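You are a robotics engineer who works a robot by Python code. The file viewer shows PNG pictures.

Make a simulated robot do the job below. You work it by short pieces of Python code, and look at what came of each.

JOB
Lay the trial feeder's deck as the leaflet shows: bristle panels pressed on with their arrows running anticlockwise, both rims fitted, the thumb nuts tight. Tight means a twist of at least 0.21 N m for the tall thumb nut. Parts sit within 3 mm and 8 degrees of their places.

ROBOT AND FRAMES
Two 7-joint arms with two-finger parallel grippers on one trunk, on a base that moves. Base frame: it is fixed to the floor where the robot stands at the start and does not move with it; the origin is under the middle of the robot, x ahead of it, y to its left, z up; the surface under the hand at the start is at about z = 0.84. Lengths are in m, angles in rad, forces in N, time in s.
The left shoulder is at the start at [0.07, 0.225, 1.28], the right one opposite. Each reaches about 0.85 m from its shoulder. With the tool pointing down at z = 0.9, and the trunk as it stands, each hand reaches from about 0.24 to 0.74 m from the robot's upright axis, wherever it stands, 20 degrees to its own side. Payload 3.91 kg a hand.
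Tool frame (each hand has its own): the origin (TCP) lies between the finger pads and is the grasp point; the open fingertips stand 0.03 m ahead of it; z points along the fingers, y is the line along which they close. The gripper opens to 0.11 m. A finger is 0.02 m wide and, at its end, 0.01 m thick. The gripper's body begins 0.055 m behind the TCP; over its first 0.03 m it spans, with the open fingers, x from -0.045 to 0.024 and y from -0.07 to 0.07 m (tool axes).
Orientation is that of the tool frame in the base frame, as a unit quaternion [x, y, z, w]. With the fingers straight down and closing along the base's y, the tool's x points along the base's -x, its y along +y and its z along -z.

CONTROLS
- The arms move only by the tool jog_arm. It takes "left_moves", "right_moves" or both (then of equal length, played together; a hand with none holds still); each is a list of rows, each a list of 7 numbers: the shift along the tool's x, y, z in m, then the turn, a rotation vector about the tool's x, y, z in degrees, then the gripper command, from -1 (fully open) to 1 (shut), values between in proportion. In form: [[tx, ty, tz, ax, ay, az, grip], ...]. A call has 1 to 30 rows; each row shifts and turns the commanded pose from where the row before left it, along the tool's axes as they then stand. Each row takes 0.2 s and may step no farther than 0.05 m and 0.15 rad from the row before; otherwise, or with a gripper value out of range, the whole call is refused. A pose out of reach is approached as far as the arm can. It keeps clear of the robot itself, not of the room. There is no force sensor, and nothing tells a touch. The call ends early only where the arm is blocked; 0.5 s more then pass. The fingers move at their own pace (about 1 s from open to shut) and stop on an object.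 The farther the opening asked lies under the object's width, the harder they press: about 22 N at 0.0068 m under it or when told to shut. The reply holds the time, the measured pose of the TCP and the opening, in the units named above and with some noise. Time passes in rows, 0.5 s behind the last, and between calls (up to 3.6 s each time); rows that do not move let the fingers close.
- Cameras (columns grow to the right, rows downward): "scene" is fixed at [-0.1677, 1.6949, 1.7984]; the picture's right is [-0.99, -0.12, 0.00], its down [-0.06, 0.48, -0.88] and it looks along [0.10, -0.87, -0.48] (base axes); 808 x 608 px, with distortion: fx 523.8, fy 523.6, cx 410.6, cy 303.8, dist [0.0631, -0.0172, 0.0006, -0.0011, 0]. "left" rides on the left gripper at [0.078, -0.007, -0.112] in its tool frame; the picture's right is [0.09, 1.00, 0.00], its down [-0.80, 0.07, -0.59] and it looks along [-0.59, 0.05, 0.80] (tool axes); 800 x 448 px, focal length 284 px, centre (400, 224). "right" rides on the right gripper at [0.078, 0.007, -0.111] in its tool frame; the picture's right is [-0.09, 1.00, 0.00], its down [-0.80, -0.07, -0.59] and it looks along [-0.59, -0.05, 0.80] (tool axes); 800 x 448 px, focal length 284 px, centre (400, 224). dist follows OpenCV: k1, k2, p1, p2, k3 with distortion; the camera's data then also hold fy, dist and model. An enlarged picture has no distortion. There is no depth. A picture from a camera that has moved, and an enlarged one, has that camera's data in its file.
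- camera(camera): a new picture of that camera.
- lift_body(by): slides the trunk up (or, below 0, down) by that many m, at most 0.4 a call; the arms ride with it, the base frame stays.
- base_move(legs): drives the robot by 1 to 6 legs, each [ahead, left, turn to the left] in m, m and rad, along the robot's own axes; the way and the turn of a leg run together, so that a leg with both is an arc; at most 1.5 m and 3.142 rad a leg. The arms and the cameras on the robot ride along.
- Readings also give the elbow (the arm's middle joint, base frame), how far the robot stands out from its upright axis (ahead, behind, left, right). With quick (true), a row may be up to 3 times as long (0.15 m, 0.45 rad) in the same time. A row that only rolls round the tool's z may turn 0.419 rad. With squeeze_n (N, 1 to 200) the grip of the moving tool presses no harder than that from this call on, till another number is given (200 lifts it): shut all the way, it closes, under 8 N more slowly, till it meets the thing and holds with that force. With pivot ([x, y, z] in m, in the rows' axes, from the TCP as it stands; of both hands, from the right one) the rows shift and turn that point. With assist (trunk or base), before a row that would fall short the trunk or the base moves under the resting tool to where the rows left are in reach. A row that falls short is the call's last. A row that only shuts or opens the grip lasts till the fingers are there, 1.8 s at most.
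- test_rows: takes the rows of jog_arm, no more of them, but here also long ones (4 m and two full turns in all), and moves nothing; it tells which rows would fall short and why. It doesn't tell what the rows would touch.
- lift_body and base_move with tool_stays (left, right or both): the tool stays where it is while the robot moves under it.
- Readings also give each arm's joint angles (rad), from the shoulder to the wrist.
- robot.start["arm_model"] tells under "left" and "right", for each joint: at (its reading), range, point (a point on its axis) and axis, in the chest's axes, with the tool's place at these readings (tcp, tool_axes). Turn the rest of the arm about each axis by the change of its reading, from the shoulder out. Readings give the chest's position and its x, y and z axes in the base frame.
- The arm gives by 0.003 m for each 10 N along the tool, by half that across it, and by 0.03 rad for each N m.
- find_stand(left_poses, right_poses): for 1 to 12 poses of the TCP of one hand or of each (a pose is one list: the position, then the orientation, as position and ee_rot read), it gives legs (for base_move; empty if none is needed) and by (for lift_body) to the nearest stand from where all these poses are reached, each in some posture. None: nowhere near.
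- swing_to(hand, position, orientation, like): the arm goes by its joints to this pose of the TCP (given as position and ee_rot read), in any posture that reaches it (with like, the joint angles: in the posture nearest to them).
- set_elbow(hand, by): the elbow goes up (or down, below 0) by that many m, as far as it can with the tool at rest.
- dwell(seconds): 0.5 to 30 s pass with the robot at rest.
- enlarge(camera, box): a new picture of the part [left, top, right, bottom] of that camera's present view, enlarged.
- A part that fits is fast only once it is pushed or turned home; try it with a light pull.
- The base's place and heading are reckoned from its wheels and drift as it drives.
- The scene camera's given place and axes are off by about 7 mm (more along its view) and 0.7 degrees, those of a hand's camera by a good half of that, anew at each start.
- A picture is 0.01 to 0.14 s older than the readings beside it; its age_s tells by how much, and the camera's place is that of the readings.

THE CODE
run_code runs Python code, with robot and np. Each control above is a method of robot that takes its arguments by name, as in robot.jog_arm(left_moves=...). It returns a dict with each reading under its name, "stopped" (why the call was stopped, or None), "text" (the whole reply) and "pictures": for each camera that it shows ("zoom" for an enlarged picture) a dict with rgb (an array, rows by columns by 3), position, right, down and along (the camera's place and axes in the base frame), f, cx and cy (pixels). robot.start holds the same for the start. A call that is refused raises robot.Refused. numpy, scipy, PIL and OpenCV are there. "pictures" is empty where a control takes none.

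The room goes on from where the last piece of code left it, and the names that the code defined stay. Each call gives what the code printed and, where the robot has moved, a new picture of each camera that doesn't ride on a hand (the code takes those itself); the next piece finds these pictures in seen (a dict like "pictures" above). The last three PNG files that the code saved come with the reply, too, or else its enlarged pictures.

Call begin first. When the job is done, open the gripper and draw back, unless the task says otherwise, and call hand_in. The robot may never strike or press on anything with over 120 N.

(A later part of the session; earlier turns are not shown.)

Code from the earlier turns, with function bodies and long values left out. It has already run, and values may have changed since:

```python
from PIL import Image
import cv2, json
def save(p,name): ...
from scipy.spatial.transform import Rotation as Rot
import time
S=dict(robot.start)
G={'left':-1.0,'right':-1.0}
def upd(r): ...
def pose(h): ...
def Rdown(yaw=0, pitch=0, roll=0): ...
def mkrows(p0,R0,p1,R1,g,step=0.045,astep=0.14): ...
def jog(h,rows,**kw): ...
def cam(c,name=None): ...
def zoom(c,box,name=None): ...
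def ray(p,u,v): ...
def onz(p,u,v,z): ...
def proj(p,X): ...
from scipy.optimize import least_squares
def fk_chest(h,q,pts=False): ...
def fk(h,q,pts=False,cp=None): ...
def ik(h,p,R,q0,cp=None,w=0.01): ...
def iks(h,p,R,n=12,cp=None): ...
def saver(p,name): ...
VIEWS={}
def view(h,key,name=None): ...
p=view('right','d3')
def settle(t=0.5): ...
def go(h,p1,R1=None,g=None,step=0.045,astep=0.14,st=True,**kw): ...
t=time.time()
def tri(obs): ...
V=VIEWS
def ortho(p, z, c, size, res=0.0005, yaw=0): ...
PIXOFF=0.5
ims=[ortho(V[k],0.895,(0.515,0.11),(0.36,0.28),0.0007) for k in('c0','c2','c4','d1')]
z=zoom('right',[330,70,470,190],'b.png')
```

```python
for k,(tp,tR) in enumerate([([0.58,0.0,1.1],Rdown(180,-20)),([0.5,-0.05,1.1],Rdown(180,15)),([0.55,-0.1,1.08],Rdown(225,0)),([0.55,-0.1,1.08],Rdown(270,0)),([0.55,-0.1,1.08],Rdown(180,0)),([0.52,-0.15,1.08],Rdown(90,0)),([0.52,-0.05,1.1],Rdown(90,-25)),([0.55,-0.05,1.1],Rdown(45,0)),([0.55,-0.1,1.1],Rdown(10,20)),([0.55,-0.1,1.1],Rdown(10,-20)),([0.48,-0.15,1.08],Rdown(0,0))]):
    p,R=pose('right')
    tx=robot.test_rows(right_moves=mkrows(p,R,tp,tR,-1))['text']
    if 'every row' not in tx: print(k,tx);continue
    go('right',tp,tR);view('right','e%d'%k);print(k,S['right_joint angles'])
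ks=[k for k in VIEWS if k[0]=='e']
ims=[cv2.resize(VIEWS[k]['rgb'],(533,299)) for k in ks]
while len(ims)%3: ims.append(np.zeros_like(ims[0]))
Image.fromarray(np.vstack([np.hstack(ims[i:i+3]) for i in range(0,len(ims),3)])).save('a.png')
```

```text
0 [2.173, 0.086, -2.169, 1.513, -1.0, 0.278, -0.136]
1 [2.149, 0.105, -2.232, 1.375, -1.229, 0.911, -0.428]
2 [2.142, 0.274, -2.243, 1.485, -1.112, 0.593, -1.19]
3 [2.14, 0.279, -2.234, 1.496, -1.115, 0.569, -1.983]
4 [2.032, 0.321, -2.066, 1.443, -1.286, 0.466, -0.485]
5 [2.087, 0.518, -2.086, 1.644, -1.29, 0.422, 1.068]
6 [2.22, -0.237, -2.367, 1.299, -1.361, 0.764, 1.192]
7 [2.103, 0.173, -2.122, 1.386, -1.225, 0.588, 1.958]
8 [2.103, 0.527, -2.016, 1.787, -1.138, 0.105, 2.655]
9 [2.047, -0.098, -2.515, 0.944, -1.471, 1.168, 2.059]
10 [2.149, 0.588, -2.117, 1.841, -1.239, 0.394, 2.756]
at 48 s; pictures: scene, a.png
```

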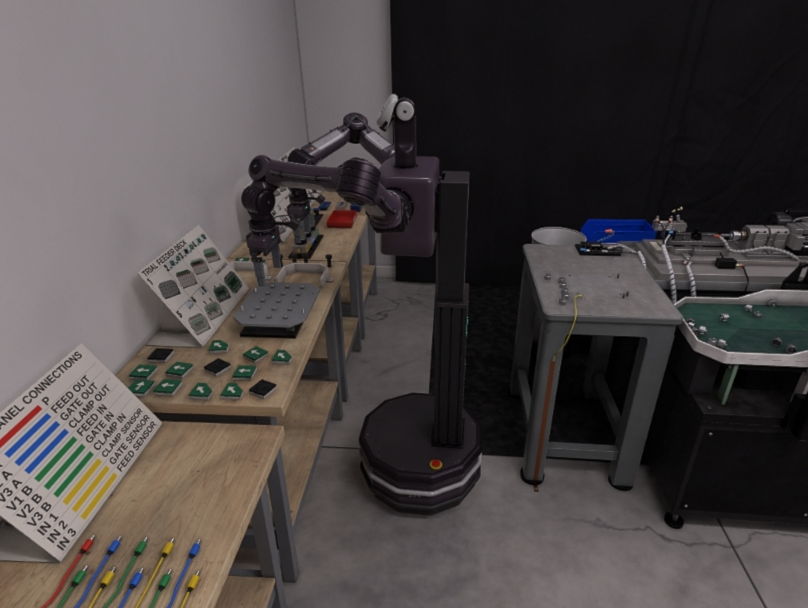

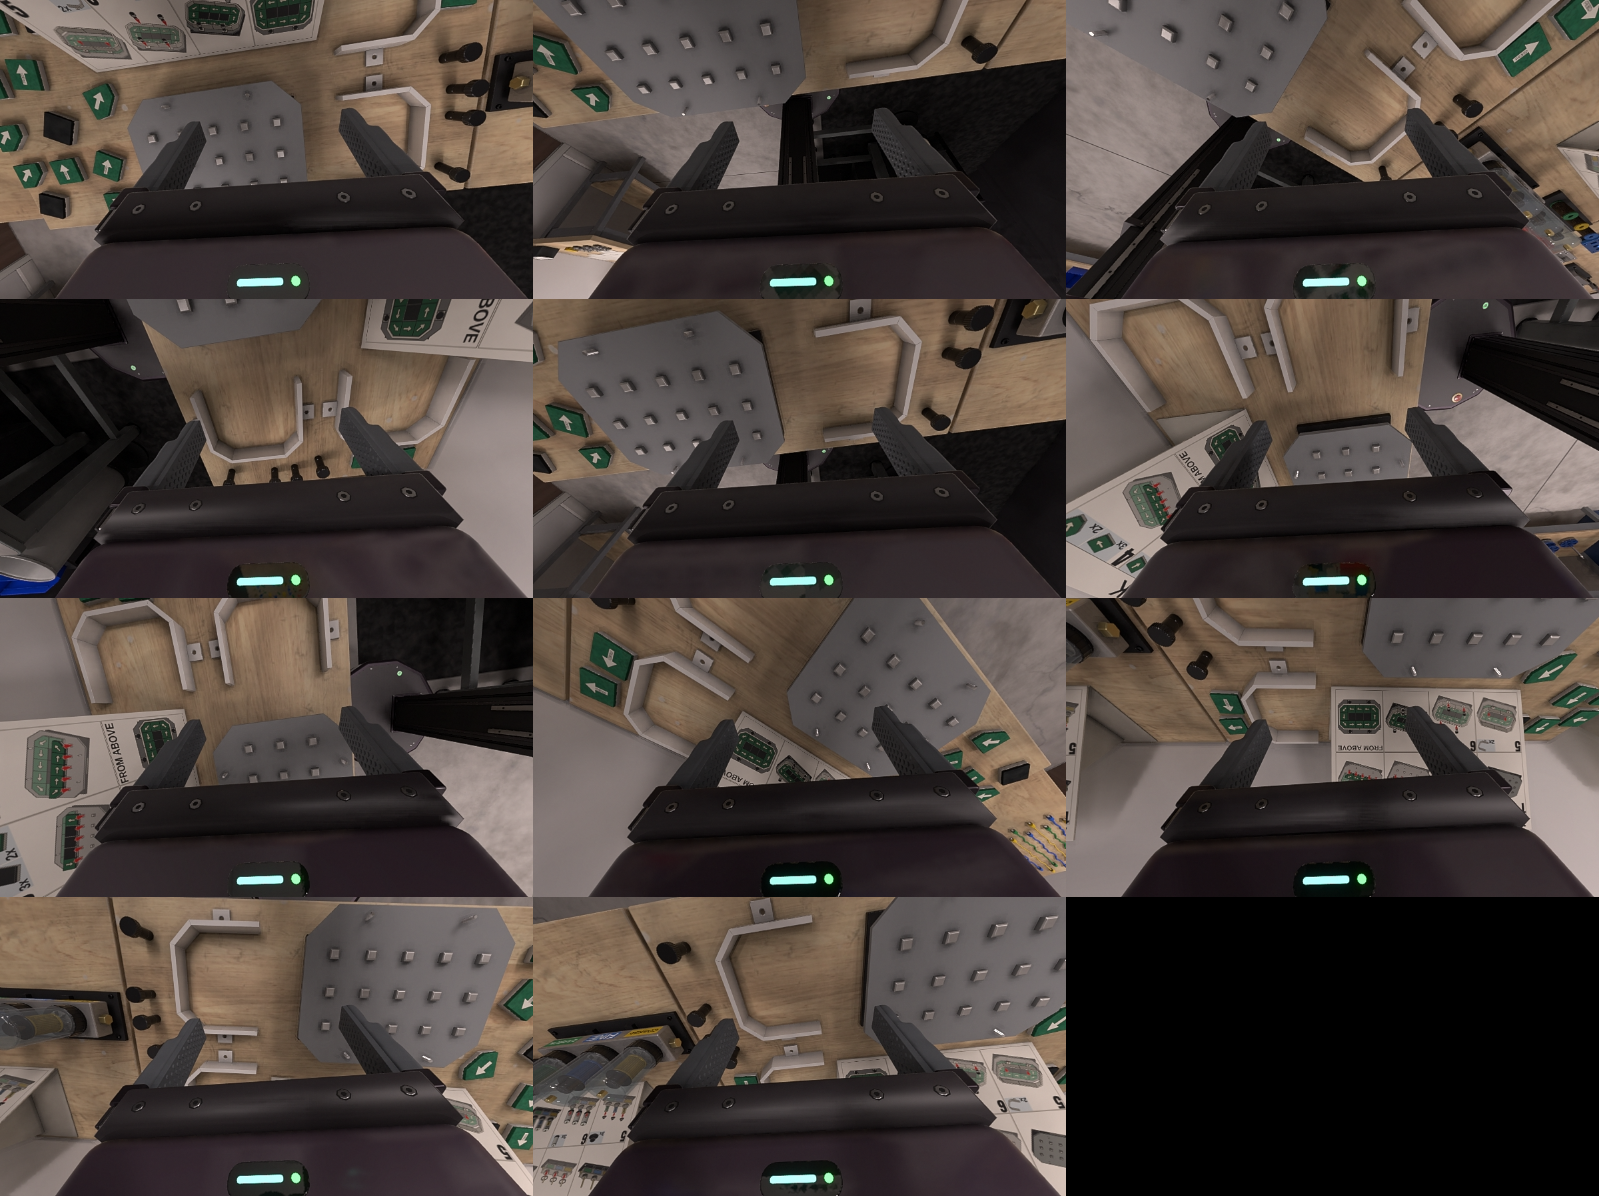

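```python
CAL={'left':np.zeros(6),'right':np.zeros(6)}
def corr(p,d=None,h=None):
    h=h or p['hand']
    if d is None: d=CAL[h]
    M=np.array([p['right'],p['down'],p['along']]).T
    u,_,vt=np.linalg.svd(M);M=u@vt
    q=dict(p);q['position']=np.array(p['position'])+M@d[:3]
    M2=M@Rot.from_rotvec(d[3:6]).as_matrix()
    q['right'],q['down'],q['along']=M2.T
    return q
def woodmask(im):
    f=cv2.GaussianBlur(im,(0,0),1).astype(float)
    r,g,b=f[...,0],f[...,1],f[...,2]
    return ((r>g*1.12)&(g>b*1.12)&(r>60)&(r<g*1.55)).astype(np.uint8)
def o2w(i,j,c,size,res,z):
    W=int(round(size[0]/res));H=int(round(size[1]/res))
    return np.array([c[0]-(i-(H-1)/2)*res,c[1]-(j-(W-1)/2)*res,z])
def woodmatches(keys,z,c,size,res=0.001,srch=14,hw=18,thr=0.6):
    O={}
    for k in keys:
        p=corr(VIEWS[k]);im=ortho(p,z,c,size,res);m=woodmask(im)
        # drop things behind the camera
        g=np.log(im.astype(np.float32).sum(2)+10)
        hp=cv2.GaussianBlur(g,(0,0),1.0)-cv2.GaussianBlur(g,(0,0),4)
        m=cv2.erode(m,np.ones((2*hw+13,2*hw+13),np.uint8),borderValue=0)
        O[k]=(p,hp,m)
    M=[]
    for a in range(len(keys)):
        for b in range(a+1,len(keys)):
            pa,ha,ma=O[keys[a]];pb,hb,mb=O[keys[b]];H,W=ha.shape;n=hw+srch
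            for i in range(n,H-n-1,24):
                for j in range(n,W-n-1,24):
                    if not(ma[i,j] and mb[i,j]): continue
                    s=cv2.matchTemplate(hb[i-n:i+n+1,j-n:j+n+1],ha[i-hw:i+hw+1,j-hw:j+hw+1],cv2.TM_CCOEFF_NORMED)
                    _,mx,_,(x,y)=cv2.minMaxLoc(s)
                    if mx<thr or x in(0,2*srch) or y in(0,2*srch): continue
                    dx=0.5*(s[y,x-1]-s[y,x+1])/(s[y,x-1]-2*s[y,x]+s[y,x+1]);dy=0.5*(s[y-1,x]-s[y+1,x])/(s[y-1,x]-2*s[y,x]+s[y+1,x])
                    Xa=o2w(i,j,c,size,res,z);Xb=o2w(i+y-srch+dy,j+x-srch+dx,c,size,res,z)
                    if (Xa-pa['position'])@pa['along']<0.05 or (Xb-pb['position'])@pb['along']<0.05: continue
                    M.append((a,b,*proj(pa,Xa),*proj(pb,Xb),mx))
    return np.array(M)
def solvecal(keys,M,d0,z0):
    ia=M[:,0].astype(int);ib=M[:,1].astype(int)
    def hit(ps,idx,uv,z):
        o=np.array([p['position'] for p in ps])[idx];A=np.array([[p['right'],p['down'],p['along']] for p in ps])[idx]
        f=ps[0]['f'];d=A[:,0]*((uv[:,0]-400)/f)[:,None]+A[:,1]*((uv[:,1]-224)/f)[:,None]+A[:,2]
        return (o+d*((z-o[:,2])/d[:,2])[:,None])[:,:2]
    def f(x):
        ps=[corr(VIEWS[k],x[:6]) for k in keys]
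        return ((hit(ps,ia,M[:,2:4],x[6])-hit(ps,ib,M[:,4:6],x[6]))*1000).ravel()
    s=least_squares(f,np.r_[d0,z0],loss='soft_l1',f_scale=0.5,x_scale=0.001)
    s=least_squares(f,s.x,loss='cauchy',f_scale=0.4,x_scale=0.001)
    e=np.linalg.norm(s.fun.reshape(-1,2),axis=1)
    print('n',len(M),'median',np.median(e),'inl',(e<1).mean(),s.x*1000,'sd',np.sqrt(np.diag(np.linalg.inv(s.jac.T@s.jac)))*1000*0.4)
    return s.x,e
keysR=[k for k in VIEWS if k not in('d1','d2') and VIEWS[k]['hand']=='right']
z=0.84;t=time.time()
for it,sr in enumerate((16,6,4)):
    M=woodmatches(keysR,z,(0.62,0.05),(1.1,0.62),srch=sr);x,e=solvecal(keysR,M,CAL['right'],z);CAL['right']=x[:6];z=x[6]
print(time.time()-t)
for i,k in enumerate(keysR):
    m=(M[:,0]==i)|(M[:,1]==i);print(k,m.sum(),np.median(e[m]) if m.any() else None)
```

```text
n 1839 median 1.2362654741814645 inl 0.36269711799891247 [ -2.4196  -0.6651   5.5169   4.3072  -6.4105   4.5601 842.7436] sd [0.0591 0.1126 0.0747 0.2862 0.1441 0.1211 0.0868]
n 1866 median 1.246518194809036 inl 0.3478027867095391 [ -2.4022  -0.8894   5.7764   4.1161  -6.4747   4.4169 842.4159] sd [0.0498 0.1026 0.0709 0.2496 0.1147 0.1204 0.0909]
n 1904 median 1.2297100897229094 inl 0.3581932773109244 [ -2.5043  -0.8672   5.7327   4.1154  -6.3084   4.5391 842.4438] sd [0.052  0.0986 0.0697 0.2401 0.1175 0.1121 0.0899]
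18.30504608154297
d3 134 1.203611332512953
c0 244 0.8487508803252435
c1 114 2.0559834524100014
c2 0 None
c3 20 1.9263389477620676
c4 207 0.8085465330407829
e0 182 1.9653564397118684
e1 103 0.7625729486178102
e2 319 1.3116302949037997
e3 384 1.010970461646611
e4 298 1.3033980648077983
e5 341 1.3128500040003703
e6 389 1.5592011474997292
e7 173 1.7377199184378036
e8 176 1.38854412784025
e9 380 0.8990556913596208
e10 344 1.0754784214484765
at 48 s; pictures: none, as the robot has not moved
```

```python
def hit2(ps,idx,uv,z,intr=(0,0,0,0),sl=(0,0)):
    o=np.array([p['position'] for p in ps])[idx];A=np.array([[p['right'],p['down'],p['along']] for p in ps])[idx]
    f=ps[0]['f']*(1+intr[0]);a=(uv[:,0]-400)/f+intr[2];b=(uv[:,1]-224)/f+intr[3];r2=a*a+b*b;a=a*(1+intr[1]*r2);b=b*(1+intr[1]*r2)
    d=A[:,0]*a[:,None]+A[:,1]*b[:,None]+A[:,2]
    n=np.array([-sl[0],-sl[1],1]);p0=np.array([0.55,0,z])
    return (o+d*(((p0-o)@n)/(d@n))[:,None])[:,:2]
ia=M[:,0].astype(int);ib=M[:,1].astype(int);keys=keysR
def f(x):
    ps=[corr(VIEWS[k],x[:6]) for k in keys]
    return ((hit2(ps,ia,M[:,2:4],x[6],x[7:11],x[11:13])-hit2(ps,ib,M[:,4:6],x[6],x[7:11],x[11:13]))*1000).ravel()
s=least_squares(f,np.r_[CAL['right'],z,np.zeros(6)],loss='soft_l1',f_scale=0.5,x_scale=0.001)
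e=np.linalg.norm(s.fun.reshape(-1,2),axis=1);print(np.median(e),s.x*1000)
def pert(p,d):
    q=dict(p);R=Rot.from_rotvec(d[3:]);q['position']=p['tcp']+R.apply(p['position']-p['tcp'])+d[:3]
    for k in('right','down','along'): q[k]=R.apply(p[k])
    return q
def f2(x):
    D=x[7:].reshape(-1,6)
    ps=[pert(corr(VIEWS[k],x[:6]),D[i]) for i,k in enumerate(keys)]
    return np.r_[((hit2(ps,ia,M[:,2:4],x[6])-hit2(ps,ib,M[:,4:6],x[6]))*1000).ravel(),(D*[300,300,300,100,100,100]).ravel()]
s=least_squares(f2,np.r_[CAL['right'],z,np.zeros(6*len(keys))],loss='soft_l1',f_scale=0.5,x_scale=0.001,max_nfev=20)
e=np.linalg.norm(s.fun[:2*len(M)].reshape(-1,2),axis=1);print(np.median(e),s.x[:7]*1000)
for i,k in enumerate(keys): print(k,VIEWS[k]['tcp'],s.x[7:].reshape(-1,6)[i]*1000)
```

```text
1.162352418448111 [ -2.9243  -0.254   -1.1421  -5.1058  -6.5573   3.7827 840.6869  17.4882  -0.603    2.0542 -11.4662  -4.9817  -6.6256]
0.13784206233690574 [ -1.8567   0.0707   6.8772   6.4292  -7.2085   4.118  844.083 ]
d3 [ 0.683  -0.219   1.1213] [-0.5093  0.9362  0.2763  1.5046 -0.2422  0.2618]
c0 [0.468  0.0507 1.0586] [ 0.0777 -1.2506  0.2513  1.5382  0.1584 -0.458 ]
c1 [0.5011 0.0491 1.0602] [ 0.5755 -2.0831 -0.6013 -0.2305 -1.69   -0.2342]
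c2 [0.519  0.0394 1.059 ] [ 0. -0. -0.  0. -0. -0.]
c3 [0.551  0.0615 1.0609] [ 1.0336 -1.2325  0.0353 -2.3837 -1.3183 -0.6144]
c4 [0.5513 0.0998 1.0585] [-0.5446 -0.7317  0.8162  0.7677 -1.2078  1.3469]
e0 [0.5776 0.0006 1.1   ] [-0.5556 -1.8193 -0.7248 -0.3661  0.8039 -0.2094]
e1 [ 0.5019 -0.051   1.1004] [-0.1079  0.3171 -0.1383  1.3603  0.7284  0.2418]
e2 [ 0.5498 -0.1002  1.0804] [-1.208   1.7479 -0.1609 -0.5074 -0.8288  0.0892]
e3 [ 0.5487 -0.1013  1.0788] [ 0.0164  1.0788 -0.0097 -0.4201  1.5592  0.4317]
e4 [ 0.5498 -0.0984  1.079 ] [ 0.2113 -0.2086  0.7723  0.1495 -1.8258 -0.2821]
e5 [ 0.5206 -0.1508  1.0807] [ 0.0684  1.4852  0.5924  0.366  -0.7314  0.2631]
e6 [ 0.5213 -0.048   1.101 ] [-0.6921  0.0324 -0.604  -0.9674  0.6913 -0.9365]
e7 [ 0.5486 -0.051   1.0994] [ 0.4609  0.0897  0.0459  1.4758 -3.0637  1.0632]
e8 [ 0.5506 -0.1021  1.101 ] [ 1.1108  0.5158 -0.6369  0.8609 -0.2692 -0.311 ]
e9 [ 0.5505 -0.0987  1.1015] [0.0691 0.1215 0.3336 0.2699 0.5866 0.5181]
e10 [ 0.4797 -0.1519  1.0774] [ 0.0248  0.32   -0.2224 -0.1653 -0.2811 -1.7984]
at 48 s; pictures: none, as the robot has not moved
```

```python
CAL['right']=s.x[:6].copy();ZT=s.x[6]
go('right',[0.45,-0.35,1.15],Rdown(0,0));print(S['right_joint angles'])
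for p,R in [([0.45,0.4,1.15],Rdown(0)),([0.5,0.1,0.93],Rdown(0)),([0.42,0.53,0.87],Rdown(0)),([0.6,0.5,0.87],Rdown(0)),([0.5,0.0,0.93],Rdown(0))]:
    for q0 in ([2.1,0.3,-2.1,1.5,-1.2,0.5,2.5],[-0.056,2.154,0.236,1.955,-1.4,0.59,2.07],[0.33,0.19,0.37,1.36,0.3,-1.74,-0.7]):
        q,e,m=ik('left',np.array(p),R,np.array(q0));print(p,q,round(e,4),round(m,3),fk('left',q,True)[2][3])
```

```text
[2.588, 0.988, -2.45, 1.838, -1.482, 0.48, 2.21]
[0.45, 0.4, 1.15] [ 2.6205  1.0018 -2.5656  1.7179 -1.4661  0.4775  2.0475] 0.0425 0.0 [0.1695 0.4698 1.4205]
[0.45, 0.4, 1.15] [-0.3391  2.3485  0.2221  1.7805 -1.1676  0.6578  2.1461] 0.0 0.217 [0.1594 0.4335 1.4756]
[0.45, 0.4, 1.15] [ 0.3253  0.1467  0.4118  1.991  -0.0001 -2.0071 -0.4355] 1.3812 0.0 [0.1818 0.2752 1.0061]
[0.5, 0.1, 0.93] [ 1.6494  0.4049 -1.9718  1.5255 -1.2031  0.0893  2.6935] 0.0 0.263 [0.3527 0.3242 1.295 ]
[0.5, 0.1, 0.93] [-1.1519  2.5656  0.8194  1.8647 -0.8516  0.1717  2.8085] 0.7231 0.0 [0.3126 0.374  1.3737]
[0.5, 0.1, 0.93] [ 0.3294  0.0079 -0.4079  1.6554  0.3507 -1.9786  0.0622] 0.0001 0.029 [0.1844 0.2178 1.0023]
[0.42, 0.53, 0.87] [ 1.2292  1.3183 -1.6399  1.3187 -1.1624  0.0172  1.5778] 0.0 0.304 [0.1584 0.5086 1.2478]
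[0.42, 0.53, 0.87] [ 1.2292  1.3183 -1.6398  1.3187 -1.1624  0.0172  1.5777] 0.0 0.304 [0.1584 0.5086 1.2478]
[0.42, 0.53, 0.87] [ 0.2225  0.2196  0.6428  1.4801  0.1757 -1.7932 -0.8447] 0.0 0.214 [0.1496 0.3005 1.0009]
[0.6, 0.5, 0.87] [ 1.3644  0.4618 -2.5656  0.2755 -0.8343  0.9086  1.8601] 0.0009 0.0 [0.3342 0.347  1.208 ]
[0.6, 0.5, 0.87] [-1.1519  2.5656 -0.0222  1.2266 -0.2039  0.6008  2.4655] 0.7188 0.0 [0.3077 0.3867 1.3645]
[0.6, 0.5, 0.87] [ 0.8426  0.4438  0.2942  0.5472 -0.5351 -1.4567  0.0082] 0.0 0.512 [0.2831 0.3573 1.1162]
[0.5, 0.0, 0.93] [ 1.6102  0.1159 -1.9292  1.3245 -1.2348  0.1234  2.7934] 0.0 0.209 [0.3701 0.239  1.2852]
[0.5, 0.0, 0.93] [-1.1519  2.5656  0.9107  1.9484 -0.8122  0.14    2.9111] 1.3506 0.0 [0.3126 0.373  1.3752]
[0.5, 0.0, 0.93] [ 0.433  -0.1182 -0.599   1.4855  0.4268 -1.9394  0.192 ] 0.0001 0.068 [0.2094 0.1768 1.018 ]
at 50 s; pictures: scene
```

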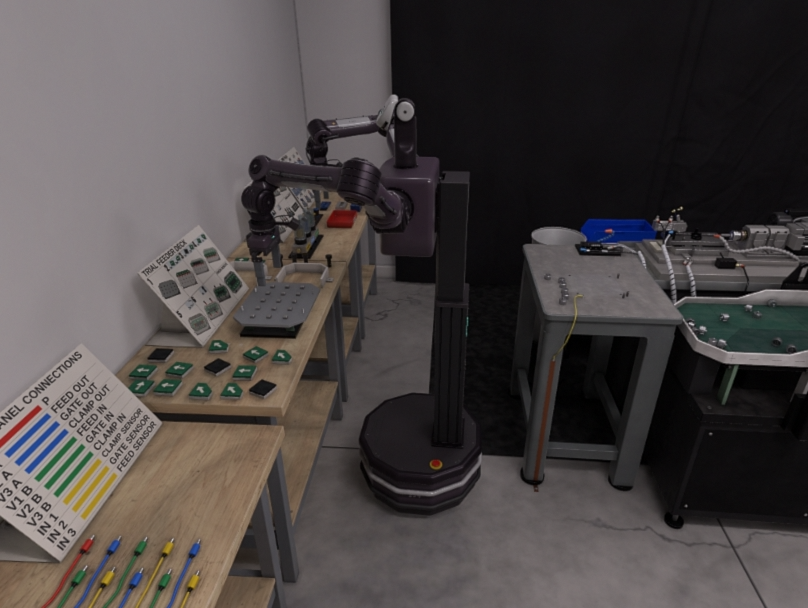

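```python
q,e,m=ik('left',np.array([0.45,0.4,1.06]),Rdown(0),np.array([1.9,1.0,-2.0,1.7,-1.2,0.3,2.0]));print(q,e,m)
r=upd(robot.swing_to(hand='left',position=[0.45,0.4,1.06],orientation=list(Rdown(0).as_quat()),like=list(q)));settle();print(r['text'])
view('left','l0','a.png')
```

```text
[ 2.2443  1.1747 -2.2834  1.7391 -1.4522  0.2278  2.0592] 6.855189925862757e-05 0.013887561176739283
clock: 55.9
left_position: [0.4501, 0.4006, 1.0592]
left_ee_rot: [0.002, 1.0, 0.0, -0.001]
left_gripper_width: 0.1101
left_joint angles: [2.234, 1.199, -2.238, 1.777, -1.485, 0.209, 2.079]
left_elbow: [0.1743, 0.4978, 1.3486]
right_position: [0.449, -0.3468, 1.1513]
right_ee_rot: [0.001, 1.0, -0.002, -0.003]
right_gripper_width: 0.11
right_joint angles: [2.595, 0.984, -2.457, 1.84, -1.478, 0.485, 2.211]
right_elbow: [0.176, -0.4691, 1.4247]
trunk travel left (down, up): [-0.775, 0.165]
robot x, y, heading: [-0.0009, -0.0039, 0.003]
stands out: [0.502, 0.265, 0.577, 0.544]
chest position: [0.008, 0.0037, 1.2798]
chest axes: [[1.0, -0.0002, -0.0063], [0.0002, 1.0, -0.0032], [0.0063, 0.0032, 1.0]]
at 56 s; pictures: scene, a.png
```

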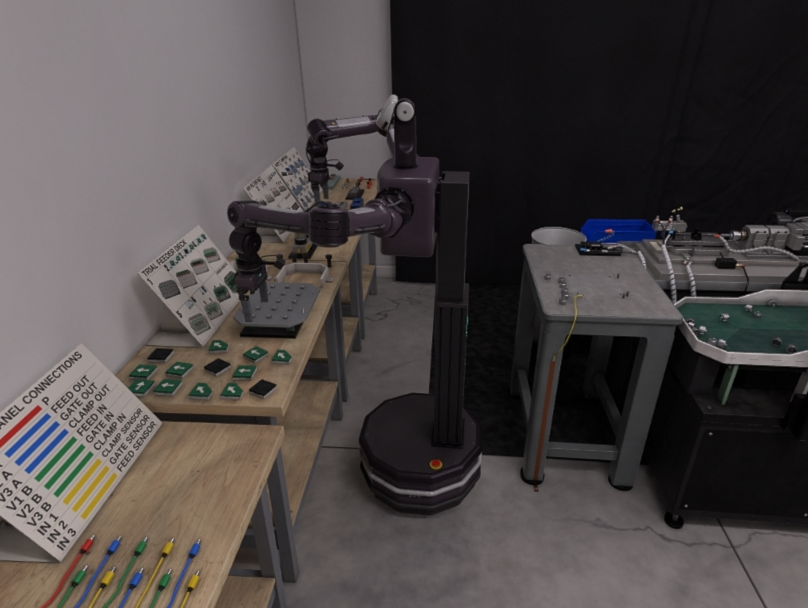

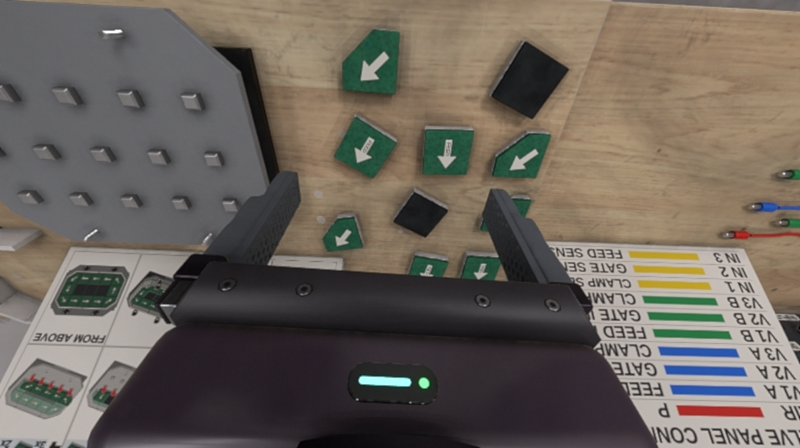

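```python
for k,(tp,tR) in enumerate([([0.56,0.42,1.05],Rdown(0,0)),([0.52,0.42,1.05],Rdown(-10,20)),([0.52,0.4,1.05],Rdown(-50,0)),([0.52,0.45,1.03],Rdown(-90,0)),([0.5,0.4,1.05],Rdown(-90,-20)),([0.52,0.42,1.05],Rdown(-135,0)),([0.55,0.42,1.05],Rdown(-180,0)),([0.52,0.42,1.05],Rdown(-180,-25)),([0.52,0.36,1.05],Rdown(-225,0)),([0.52,0.36,1.04],Rdown(-265,0)),([0.55,0.36,1.05],Rdown(-180,10)),([0.5,0.4,1.0],Rdown(-90,0)),([0.5,0.35,1.05],Rdown(0,-15)),([0.5,0.4,1.0],Rdown(30,0)),([0.48,0.12,1.05],Rdown(0,0))]):
    p,R=pose('left')
    tx=robot.test_rows(left_moves=mkrows(p,R,tp,tR,-1))['text']
    if 'every row' not in tx: print(k,tx);continue
    go('left',tp,tR);view('left','f%d'%k);print(k,S['left_joint angles'])
keysL=[k for k in VIEWS if VIEWS[k]['hand']=='left']
def fullcal(h,keys,z,c,size):
    for it,sr in enumerate((16,6,4)):
        M=woodmatches(keys,z,c,size,srch=sr);x,e=solvecal(keys,M,CAL[h],z);CAL[h]=x[:6];z=x[6]
    ia=M[:,0].astype(int);ib=M[:,1].astype(int)
    def f2(x):
        D=x[7:].reshape(-1,6)
        ps=[pert(corr(VIEWS[k],x[:6]),D[i]) for i,k in enumerate(keys)]
        return np.r_[((hit2(ps,ia,M[:,2:4],x[6])-hit2(ps,ib,M[:,4:6],x[6]))*1000).ravel(),(D*[300,300,300,200,200,200]).ravel()]
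    s=least_squares(f2,np.r_[CAL[h],z,np.zeros(6*len(keys))],loss='soft_l1',f_scale=0.5,x_scale=0.001,max_nfev=20)
    e=np.linalg.norm(s.fun[:2*len(M)].reshape(-1,2),axis=1);print(np.median(e),s.x[:7]*1000)
    for i,k in enumerate(keys): print(k,((ia==i)|(ib==i)).sum(),VIEWS[k]['tcp'],s.x[7:].reshape(-1,6)[i]*1000)
    CAL[h]=s.x[:6].copy();return s.x
xL=fullcal('left',keysL,0.843,(0.6,0.4),(1.1,0.62))
```

```text
0 [2.025, 0.843, -2.246, 1.225, -1.358, 0.384, 1.895]
1 [2.18, 1.332, -2.206, 1.749, -1.157, 0.044, 1.803]
2 [2.117, 0.967, -2.255, 1.485, -1.374, 0.312, 1.145]
3 [2.117, 0.977, -2.379, 1.374, -1.293, 0.353, 0.328]
4 [2.161, 0.841, -2.36, 1.662, -1.442, 0.072, 0.679]
5 [2.178, 0.955, -2.379, 1.454, -1.314, 0.367, -0.372]
6 [2.119, 0.843, -2.389, 1.318, -1.281, 0.428, -1.185]
7 [2.131, 1.395, -2.152, 1.833, -1.115, -0.098, -1.162]
8 [2.08, 0.927, -2.208, 1.548, -1.354, 0.298, -1.792]
9 [2.101, 0.908, -2.274, 1.559, -1.3, 0.312, -2.473]
10 [2.016, 0.627, -2.349, 1.171, -1.424, 0.59, -1.178]
11 [1.939, 1.068, -2.117, 1.555, -1.347, 0.171, 0.461]
12 [2.107, 0.702, -2.395, 1.395, -1.436, 0.606, 2.061]
13 [2.04, 1.033, -2.288, 1.571, -1.257, 0.232, 2.581]
14 [2.009, 0.497, -2.025, 1.784, -1.265, 0.323, 2.817]
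n 510 median 9.053545305467772 inl 0.13725490196078433 [  0.5827   0.9728  -9.2294   8.4915  12.5098 -17.2937 843.0865] sd [0.1395 0.3131 0.2254 0.7645 0.3649 0.4542 0.2919]
n 159 median 0.9174800713670203 inl 0.5660377358490566 [  5.1432  -4.9392 -10.8047  -5.5087  -3.5844  -7.1314 839.7552] sd [0.4417 0.3559 0.3288 0.8858 1.1364 0.5865 0.3053]
n 224 median 0.8794460113370048 inl 0.5491071428571429 [  4.0348  -3.6831  -9.6756  -1.4287  -0.7892  -6.7718 840.2548] sd [0.3491 0.2844 0.2672 0.686  0.8756 0.5814 0.3155]
0.09274475644114888 [  3.3384  -3.9884  -9.3269  -2.9665   0.8328  -4.7282 841.3849]
l0 46 [0.4498 0.4005 1.0595] [ 0.6047 -0.0368 -0.7495 -0.1131  1.1808  0.8035]
f0 37 [0.5601 0.4189 1.0513] [ 0.0327 -1.1317 -0.0515 -0.4898 -0.2083 -0.1386]
f1 37 [0.5205 0.4207 1.049 ] [-0.2932 -0.8864  0.1606 -0.1709 -1.3729  1.7529]
f2 24 [0.5192 0.3998 1.0489] [-0.4503  0.5388  0.5265  0.4533  0.6964  0.4195]
f3 43 [0.5201 0.4504 1.0319] [-0.3871  0.3245 -0.0778 -0.8395 -0.3459 -0.6869]
f4 26 [0.4998 0.399  1.049 ] [-0.2444 -0.0069 -0.3019  0.1184  0.5564 -0.1549]
f5 25 [0.5202 0.4208 1.0502] [ 0.437   0.0328 -0.8324  0.1874 -0.734  -0.4932]
f6 9 [0.549  0.4191 1.0497] [-0.341   0.02    0.1306 -0.0324  0.1674 -0.112 ]
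f7 26 [0.5198 0.4203 1.0515] [ 0.2296  0.0108 -0.0882 -0.1744 -0.0255  0.0489]
f8 19 [0.5201 0.36   1.0486] [-0.3788  0.091   0.0298  0.0424  0.2039  0.0591]
f9 31 [0.5211 0.3593 1.0408] [-0.3888 -0.4302  0.3787 -0.1789 -0.1263  2.3187]
f10 16 [0.5498 0.3614 1.049 ] [ 0.0808  0.3426  0.1023  0.139  -0.152  -0.8819]
f11 47 [0.4999 0.3994 0.9999] [ 1.1904 -0.1036 -1.1531  0.8129 -0.8734 -0.6848]
f12 29 [0.5004 0.3498 1.0515] [ 0.1154 -0.3847  0.9831  1.0417  0.4666  0.315 ]
f13 25 [0.4987 0.3998 0.9993] [-0.2606  1.7547  0.6224 -0.7698 -4.4815 -1.8334]
f14 8 [0.4805 0.121  1.0477] [ 0.2697  0.1281  0.1685  0.1905 -0.1045 -0.2536]
at 90 s; pictures: scene
```

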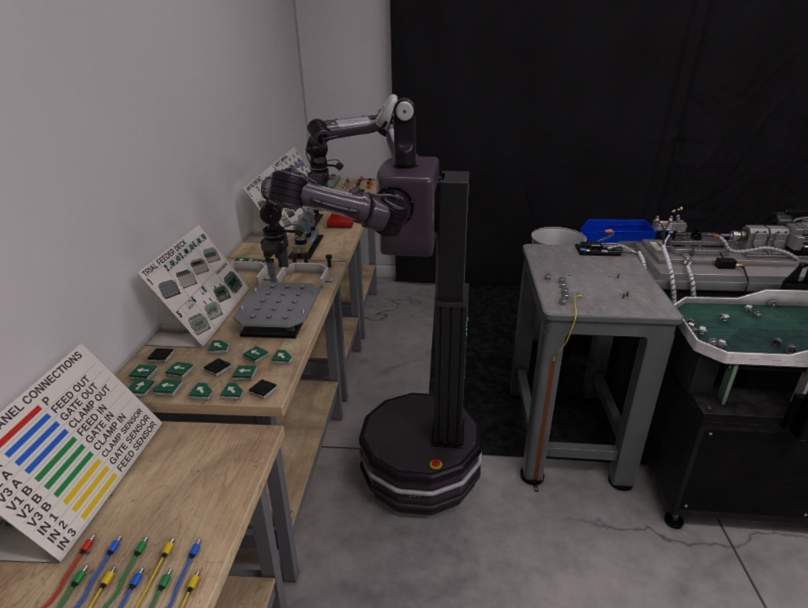

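```python
ims=[ortho(corr(V[k]),0.856,(0.6,0.45),(0.36,0.5),0.001) for k in('l0','f0','f1','f3','f6','f7','f9','f13')]
Image.fromarray(np.vstack([np.hstack(ims[:4]),np.hstack(ims[4:])])).save('a.png')
z=zoom('scene',[120,335,300,405],'b.png')
```

```text
at 90 s; pictures: a.png, b.png
```

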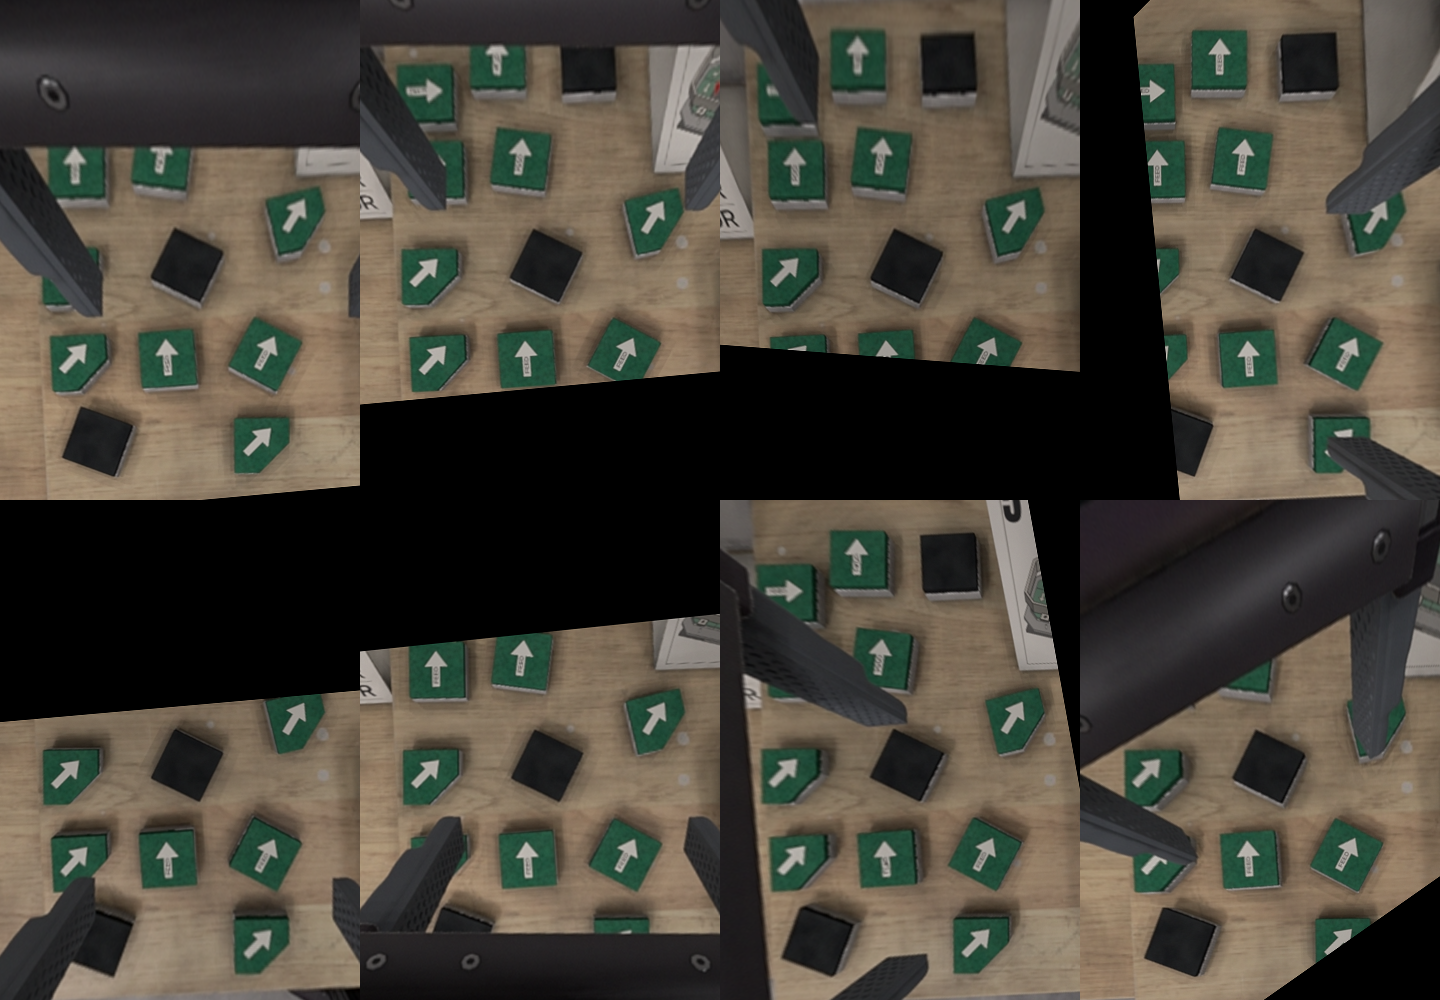

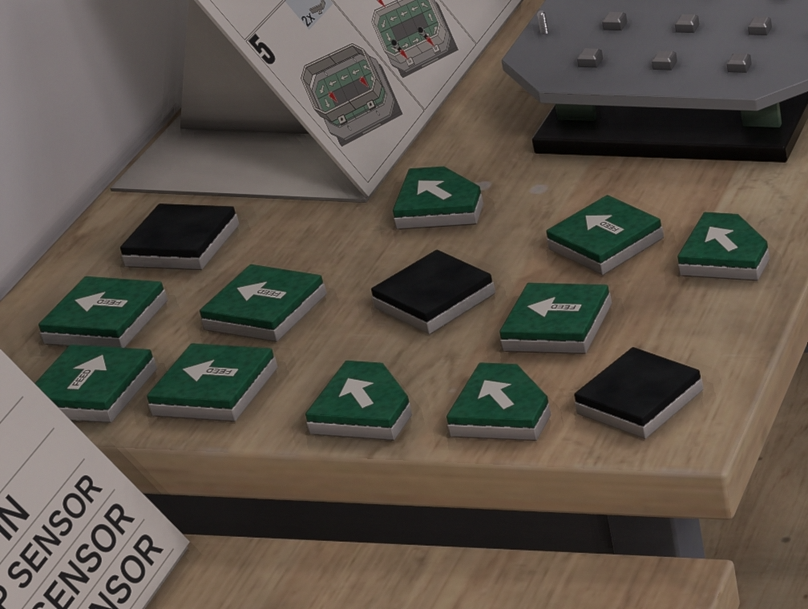

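```python
def arrows(p,z,c,size,res=0.0005):
    im=ortho(p,z,c,size,res);f=cv2.GaussianBlur(im,(0,0),1).astype(float)
    green=((f[...,1]>f[...,0]*1.3)&(f[...,1]>25)).astype(np.uint8)
    n,lab,st,ce=cv2.connectedComponentsWithStats(1-green,connectivity=4)
    out=[]
    for i in range(1,n):
        a=st[i,4]*res*res*1e6
        if 200<a<750 and max(st[i,2],st[i,3])*res<0.05:
            m=(lab==i).astype(np.uint8);md=cv2.dilate(m,np.ones((7,7),np.uint8))>0
            r=f[...,0];hi=np.percentile(r[m>0],85);lo=np.median(r[md&(m==0)])
            if hi<90: continue
            w=((r>(hi+lo)/2)&md).astype(np.uint8)
            cs,_=cv2.findContours(w,cv2.RETR_EXTERNAL,cv2.CHAIN_APPROX_NONE)
            cc=max(cs,key=cv2.contourArea);w=np.zeros_like(w);cv2.drawContours(w,[cc],-1,1,-1)
            ii,jj=np.nonzero(w);X=o2w(ii.mean(),jj.mean(),c,size,res,z)
            out.append((X,w.sum()*res*res*1e6))
    return out
AR={k:arrows(corr(V[k]),0.856,(0.6,0.45),(0.36,0.5)) for k in keysL}
lm=[];obs=[]
for i,k in enumerate(keysL):
    p=corr(V[k])
    for X,a in AR[k]:
        j=[n for n,Y in enumerate(lm) if np.linalg.norm(X-Y)<0.012]
        if not j: lm.append(X);j=[len(lm)-1]
        obs.append((i,j[0],*proj(p,X),a))
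obs=np.array(obs)
for j in range(len(lm)): print(lm[j],obs[obs[:,1]==j,4].round())
```

```text
[0.6354 0.3348 0.856 ] [360. 346. 354. 351. 344. 338. 344. 339.]
[0.4978 0.3638 0.856 ] [353. 338. 346. 353. 352. 352. 353. 353. 346. 346. 350. 352. 346. 337. 351.]
[0.4933 0.463  0.856 ] [351. 340. 339. 341. 346. 346. 345. 350. 348. 351. 346. 338. 343. 344. 352.]
[0.4926 0.5555 0.856 ] [354. 343. 342. 336. 343. 352. 359. 343. 350. 355.]
[0.4095 0.3712 0.856 ] [340. 335. 354. 354. 349. 344. 350. 347. 337. 340.]
[0.7589 0.5645 0.856 ] [355. 354. 343. 337. 347.]
[0.6939 0.4697 0.856 ] [355. 356. 351. 344. 345. 343. 341. 352. 341. 361.]
[0.5785 0.5647 0.856 ] [351. 351. 339. 342. 338. 348. 359. 335. 356. 362.]
[0.7957 0.4924 0.856 ] [364. 354. 341. 347. 352. 336.]
[0.6839 0.5549 0.856 ] [356. 346. 339. 343. 344. 362.]
at 90 s; pictures: none, as the robot has not moved
```

```python
def ba(h,keys,obs,lm,wp=(1/0.0007,1/0.0012),sp=0.15):
    iv=obs[:,0].astype(int);il=obs[:,1].astype(int);nl=len(lm);nk=len(keys)
    def f(x):
        L=np.c_[x[7:7+2*nl].reshape(-1,2),np.full(nl,x[6])];D=x[7+2*nl:].reshape(-1,6)
        r=np.zeros((len(obs),2))
        for i,k in enumerate(keys):
            m=iv==i
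            if m.any(): r[m]=proj(pert(corr(VIEWS[k],x[:6]),D[i]),L[il[m]])-obs[m,2:4]
        return np.r_[r.ravel()/sp,(D*([wp[0]]*3+[wp[1]]*3)).ravel()]
    s=least_squares(f,np.r_[CAL[h],lm[0][2],np.array(lm)[:,:2].ravel(),np.zeros(6*nk)],loss='soft_l1',f_scale=2,x_scale=0.001,max_nfev=30)
    print(np.sqrt(np.mean(s.fun[:2*len(obs)]**2))*sp,s.x[:7]*1000,np.sqrt(np.diag(np.linalg.inv(s.jac.T@s.jac)))[:7]*1000)
    print(s.x[7+2*nl:].reshape(-1,6)*1000)
    return s.x
x=ba('left',keysL,obs,lm)
CAL['left']=x[:6].copy();LM=x[7:7+2*len(lm)].reshape(-1,2);print(LM)
def camintool(p):
    R=Rot.from_quat(p['rot']);return R.inv().apply(p['position']-p['tcp']),R.inv().apply(np.array([p['right'],p['down'],p['along']]))
for h in('left','right'):
    ks=[k for k in V if V[k]['hand']==h and k not in('d1','d2')]
    a=np.array([camintool(V[k])[0] for k in ks]);b=np.array([camintool(V[k])[1] for k in ks]);print(h,a.mean(0),a.std(0),b.mean(0),b.std(0).max())
    a=np.array([camintool(corr(V[k]))[0] for k in ks]);print(a.mean(0))
```

```text
0.036756180736565114 [  3.4737  -4.0493  -9.1608  -2.4445   0.6901  -5.759  858.5906] [0.3408 0.6796 1.0101 0.665  1.2873 1.7495 1.1894]
[[-0.0112  0.0262 -0.7623 -0.2772  0.1189  0.3173]
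 [-0.115  -0.9957  0.0601 -0.414  -0.1796 -0.1629]
 [ 0.3691 -0.3752 -0.1659 -0.2886  0.2499 -0.2452]
 [-0.5741  0.6559  0.3438  0.1988  0.4572 -0.533 ]
 [-0.48    0.2533  0.3006  0.1546  0.12    0.0236]
 [-0.3904 -0.1832 -0.2901 -0.1833  0.1059  0.4517]
 [ 0.4224 -0.0597 -0.8157  0.1327 -0.2291  0.0488]
 [-0.2189 -0.0496  0.2949  0.042   0.1156 -0.4255]
 [ 0.0888  0.0963 -0.2573 -0.093  -0.0479 -0.1528]
 [-0.4472 -0.2372  0.3364  0.2581  0.4823  1.2734]
 [-0.4451 -0.1888 -0.0259 -0.5001 -0.228   0.3968]
 [ 0.3558  0.3075  0.502   0.5347 -0.3581  0.1153]
 [ 0.873   0.1268 -0.9459  0.2478 -0.9627 -0.3045]
 [ 0.0738 -0.2747  0.2958 -0.0064 -0.002  -0.5898]
 [ 0.1201  1.1593  1.0189  0.8698 -0.2455 -0.484 ]
 [ 0.4456 -0.1304 -0.0034  0.3956 -0.7501  0.1578]]
[[0.6322 0.3356]
 [0.4962 0.3641]
 [0.4916 0.4622]
 [0.4907 0.5536]
 [0.4088 0.3714]
 [0.756  0.5621]
 [0.6916 0.4681]
 [0.5772 0.5622]
 [0.7909 0.4912]
 [0.6808 0.553 ]]
left [ 0.0781 -0.0072 -0.1122] [0.0009 0.0009 0.0009] [[ 0.088   0.9961 -0.0003]
 [-0.8011  0.0706 -0.5943]
 [-0.592   0.0525  0.8043]] 0.001390510592989274
[ 0.0871 -0.0045 -0.1172]
right [ 0.0786  0.0069 -0.1115] [0.0012 0.0012 0.0006] [[-0.0871  0.9962  0.0001]
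 [-0.801  -0.07   -0.5946]
 [-0.5923 -0.0519  0.804 ]] 0.0015372932820865333
[ 0.0746  0.0047 -0.106 ]
at 90 s; pictures: none, as the robot has not moved
```

```python
for h,ks,c in(('left',keysL,[0.0781,-0.0072,-0.1122]),('right',keysR,[0.0786,0.0069,-0.1115])):
    B=np.mean([camintool(V[k])[1] for k in ks],0)
    for k in ks:
        p=V[k];R=Rot.from_quat(p['rot'])
        Mc=np.array([p['right'],p['down'],p['along']]).T;Rc=Rot.from_matrix(Mc@B)
        print(k,p['tcp'],(p['position']-p['tcp']-Rc.apply(c))*1000,(Rc*R.inv()).as_rotvec()*1000,p['age_s'])
r=robot.camera(camera='left');print({k:v for k,v in r.items() if k!='pictures'})
for i in range(4): print(cam('left')['position'],cam('left')['along'])
```

```text
l0 [0.4498 0.4005 1.0595] [ 0.2065 -1.0591  1.2555] [-0.2498 -0.17    0.3202] 0.037
f0 [0.5601 0.4189 1.0513] [ 1.445   0.7661 -0.0468] [ 1.1488 -1.479  -0.4923] 0.029
f1 [0.5205 0.4207 1.049 ] [-0.1263  0.3168  0.6333] [ 1.2165 -0.2055  0.6732] 0.028
f2 [0.5192 0.3998 1.0489] [ 1.5757 -0.9362  0.6977] [1.3583 1.3466 1.064 ] 0.026
f3 [0.5201 0.4504 1.0319] [ 1.4237 -0.0349 -1.0749] [0.3621 3.8131 0.6179] 0.042
f4 [0.4998 0.399  1.049 ] [0.8295 0.9373 0.5634] [-0.6353  0.8667 -1.3058] 0.024
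f5 [0.5202 0.4208 1.0502] [-0.1797 -0.0715  0.785 ] [ 1.3955 -1.8969 -0.1594] 0.022
f6 [0.549  0.4191 1.0497] [ 1.0389 -0.0319 -0.2512] [-1.4073  1.1831  1.7966] 0.054
f7 [0.5198 0.4203 1.0515] [ 1.4489 -0.0846 -0.5463] [-0.1453  2.611   0.5168] 0.053
f8 [0.5201 0.36   1.0486] [1.514  0.7452 0.5226] [ 0.5218 -1.0292 -1.5409] 0.051
f9 [0.5211 0.3593 1.0408] [ 0.8441  0.8652 -0.3277] [ 2.2875  1.8205 -1.9231] 0.033
f10 [0.5498 0.3614 1.049 ] [ 0.7938 -1.2245  0.1415] [-0.566  -0.5533  0.6664] 0.048
f11 [0.4999 0.3994 0.9999] [-0.5906  0.2458  1.5448] [-0.6506  0.8283  2.5893] 0.045
f12 [0.5004 0.3498 1.0515] [ 0.0271  0.5794 -0.8691] [-2.4561  0.1095 -1.2244] 0.043
f13 [0.4987 0.3998 0.9993] [ 1.1177 -0.8261 -1.5743] [-0.1593  3.2244 -0.2245] 0.042
f14 [0.4805 0.121  1.0477] [-0.2335 -0.1657  0.0016] [ 0.5817  0.6518 -0.0068] 0.023
d3 [ 0.683  -0.219   1.1213] [-0.9724 -1.4468 -0.3744] [0.0806 0.5867 0.3339] 0.028
c0 [0.468  0.0507 1.0586] [ 0.6198 -2.2846 -0.6852] [-1.9208 -0.8872 -0.9999] 0.019
c1 [0.5011 0.0491 1.0602] [-0.8034 -0.2677 -0.4261] [ 1.5754 -0.7134 -2.1374] 0.051
c2 [0.519  0.0394 1.059 ] [0.3953 0.355  1.2561] [0.5447 0.7943 3.381 ] 0.032
c3 [0.551  0.0615 1.0609] [-1.4734 -0.5433  0.0848] [ 2.8575 -0.5038 -0.7734] 0.048
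c4 [0.5513 0.0998 1.0585] [-1.276  -1.6498 -0.2246] [-1.6366 -0.5408 -1.8162] 0.029
e0 [0.5776 0.0006 1.1   ] [ 0.6929 -0.5439  0.5694] [2.2055 0.1318 0.9743] 0.045
e1 [ 0.5019 -0.051   1.1004] [-0.3444 -1.2084  0.1683] [-0.6974  2.6157 -0.3637] 0.044
e2 [ 0.5498 -0.1002  1.0804] [-0.6054 -3.0359 -0.0942] [ 1.3412 -1.6411  0.6141] 0.042
e3 [ 0.5487 -0.1013  1.0788] [-0.5522 -1.2833  0.3885] [-0.3102 -3.0716 -0.9848] 0.051
e4 [ 0.5498 -0.0984  1.079 ] [-1.1024 -0.7783  0.4383] [-0.2532  0.4745 -0.0722] 0.038
e5 [ 0.5206 -0.1508  1.0807] [-0.279  -1.6535  0.4806] [-0.283   2.7165  0.145 ] 0.036
e6 [ 0.5213 -0.048   1.101 ] [-0.188  -1.2202  0.196 ] [-0.4187 -1.322   0.8328] 0.034
e7 [ 0.5486 -0.051   1.0994] [-0.3032 -2.5954  0.3645] [-2.1407  1.3974 -1.2508] 0.032
e8 [ 0.5506 -0.1021  1.101 ] [-1.4178 -0.3362  0.0469] [-1.4022 -0.458   0.4288] 0.031
e9 [ 0.5505 -0.0987  1.1015] [ 0.3102 -1.6516 -1.6421] [0.3085 1.3405 0.0997] 0.046
e10 [ 0.4797 -0.1519  1.0774] [ 0.6327 -0.5799 -0.2361] [-0.1523  0.4947  2.5167] 0.025
{'stopped': None, 'text': 'taken', 'taken': ''}
[0.4029 0.1135 1.1604] [ 0.5867  0.0534 -0.808 ]
[0.4029 0.1135 1.1604] [ 0.5867  0.0534 -0.808 ]
[0.4029 0.1135 1.1604] [ 0.5867  0.0534 -0.808 ]
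[0.4029 0.1135 1.1604] [ 0.5867  0.0534 -0.808 ]
at 90 s; pictures: none, as the robot has not moved
```

```python
def mosaic(h,box,k=4):
    # virtual picture of box at k times the base resolution (already calibration-corrected)
    tw=800//k;th=448//k
    l,t,r,b=[int(round(v)) for v in box];l=max(l,0);t=max(t,0);r=min(r,800);b=min(b,448)
    xs=list(range(l,max(l+1,r-4),tw-4));ys=list(range(t,max(t+1,b-4),th-4))
    W=(r-l)*k;H=(b-t)*k;out=np.zeros((H,W,3),np.uint8);F=283.7*k;CX=(400-l)*k;CY=(224-t)*k
    for y in ys:
        for x in xs:
            x0=min(x,800-tw);y0=min(y,448-th)
            z=zoom(h,[x0,y0,x0+tw,y0+th]);s=F/z['f']
            A=np.array([[s,0,CX-s*z['cx']+0.5*s-0.5],[0,s,CY-s*z['cy']+0.5*s-0.5]])
            w=cv2.warpAffine(z['rgb'],A,(W,H),flags=cv2.INTER_LINEAR)
            m=np.zeros(z['rgb'].shape[:2],np.uint8);m[1:-1,1:-1]=1
            m=cv2.warpAffine(m,A,(W,H),flags=cv2.INTER_NEAREST)>0;out[m]=w[m]
    p=dict(z);p.update(rgb=out,f=F,cx=CX,cy=CY,hand=h,tcp=np.array(S[h+'_position']),rot=np.array(S[h+'_ee_rot']))
    return corr(p)
go('left',[0.5,0.11,0.99],Rdown(0,0))
t=time.time();Pm=mosaic('left',[100,0,700,260],3);print(time.time()-t,Pm['rgb'].shape);save(Pm,'a.png')
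Image.fromarray(ortho(Pm,0.906,(0.515,0.105),(0.36,0.28),0.00025)).save('b.png')
```

```text
3.3055408000946045 (780, 1800, 3)
at 91 s; pictures: scene, a.png, b.png
```

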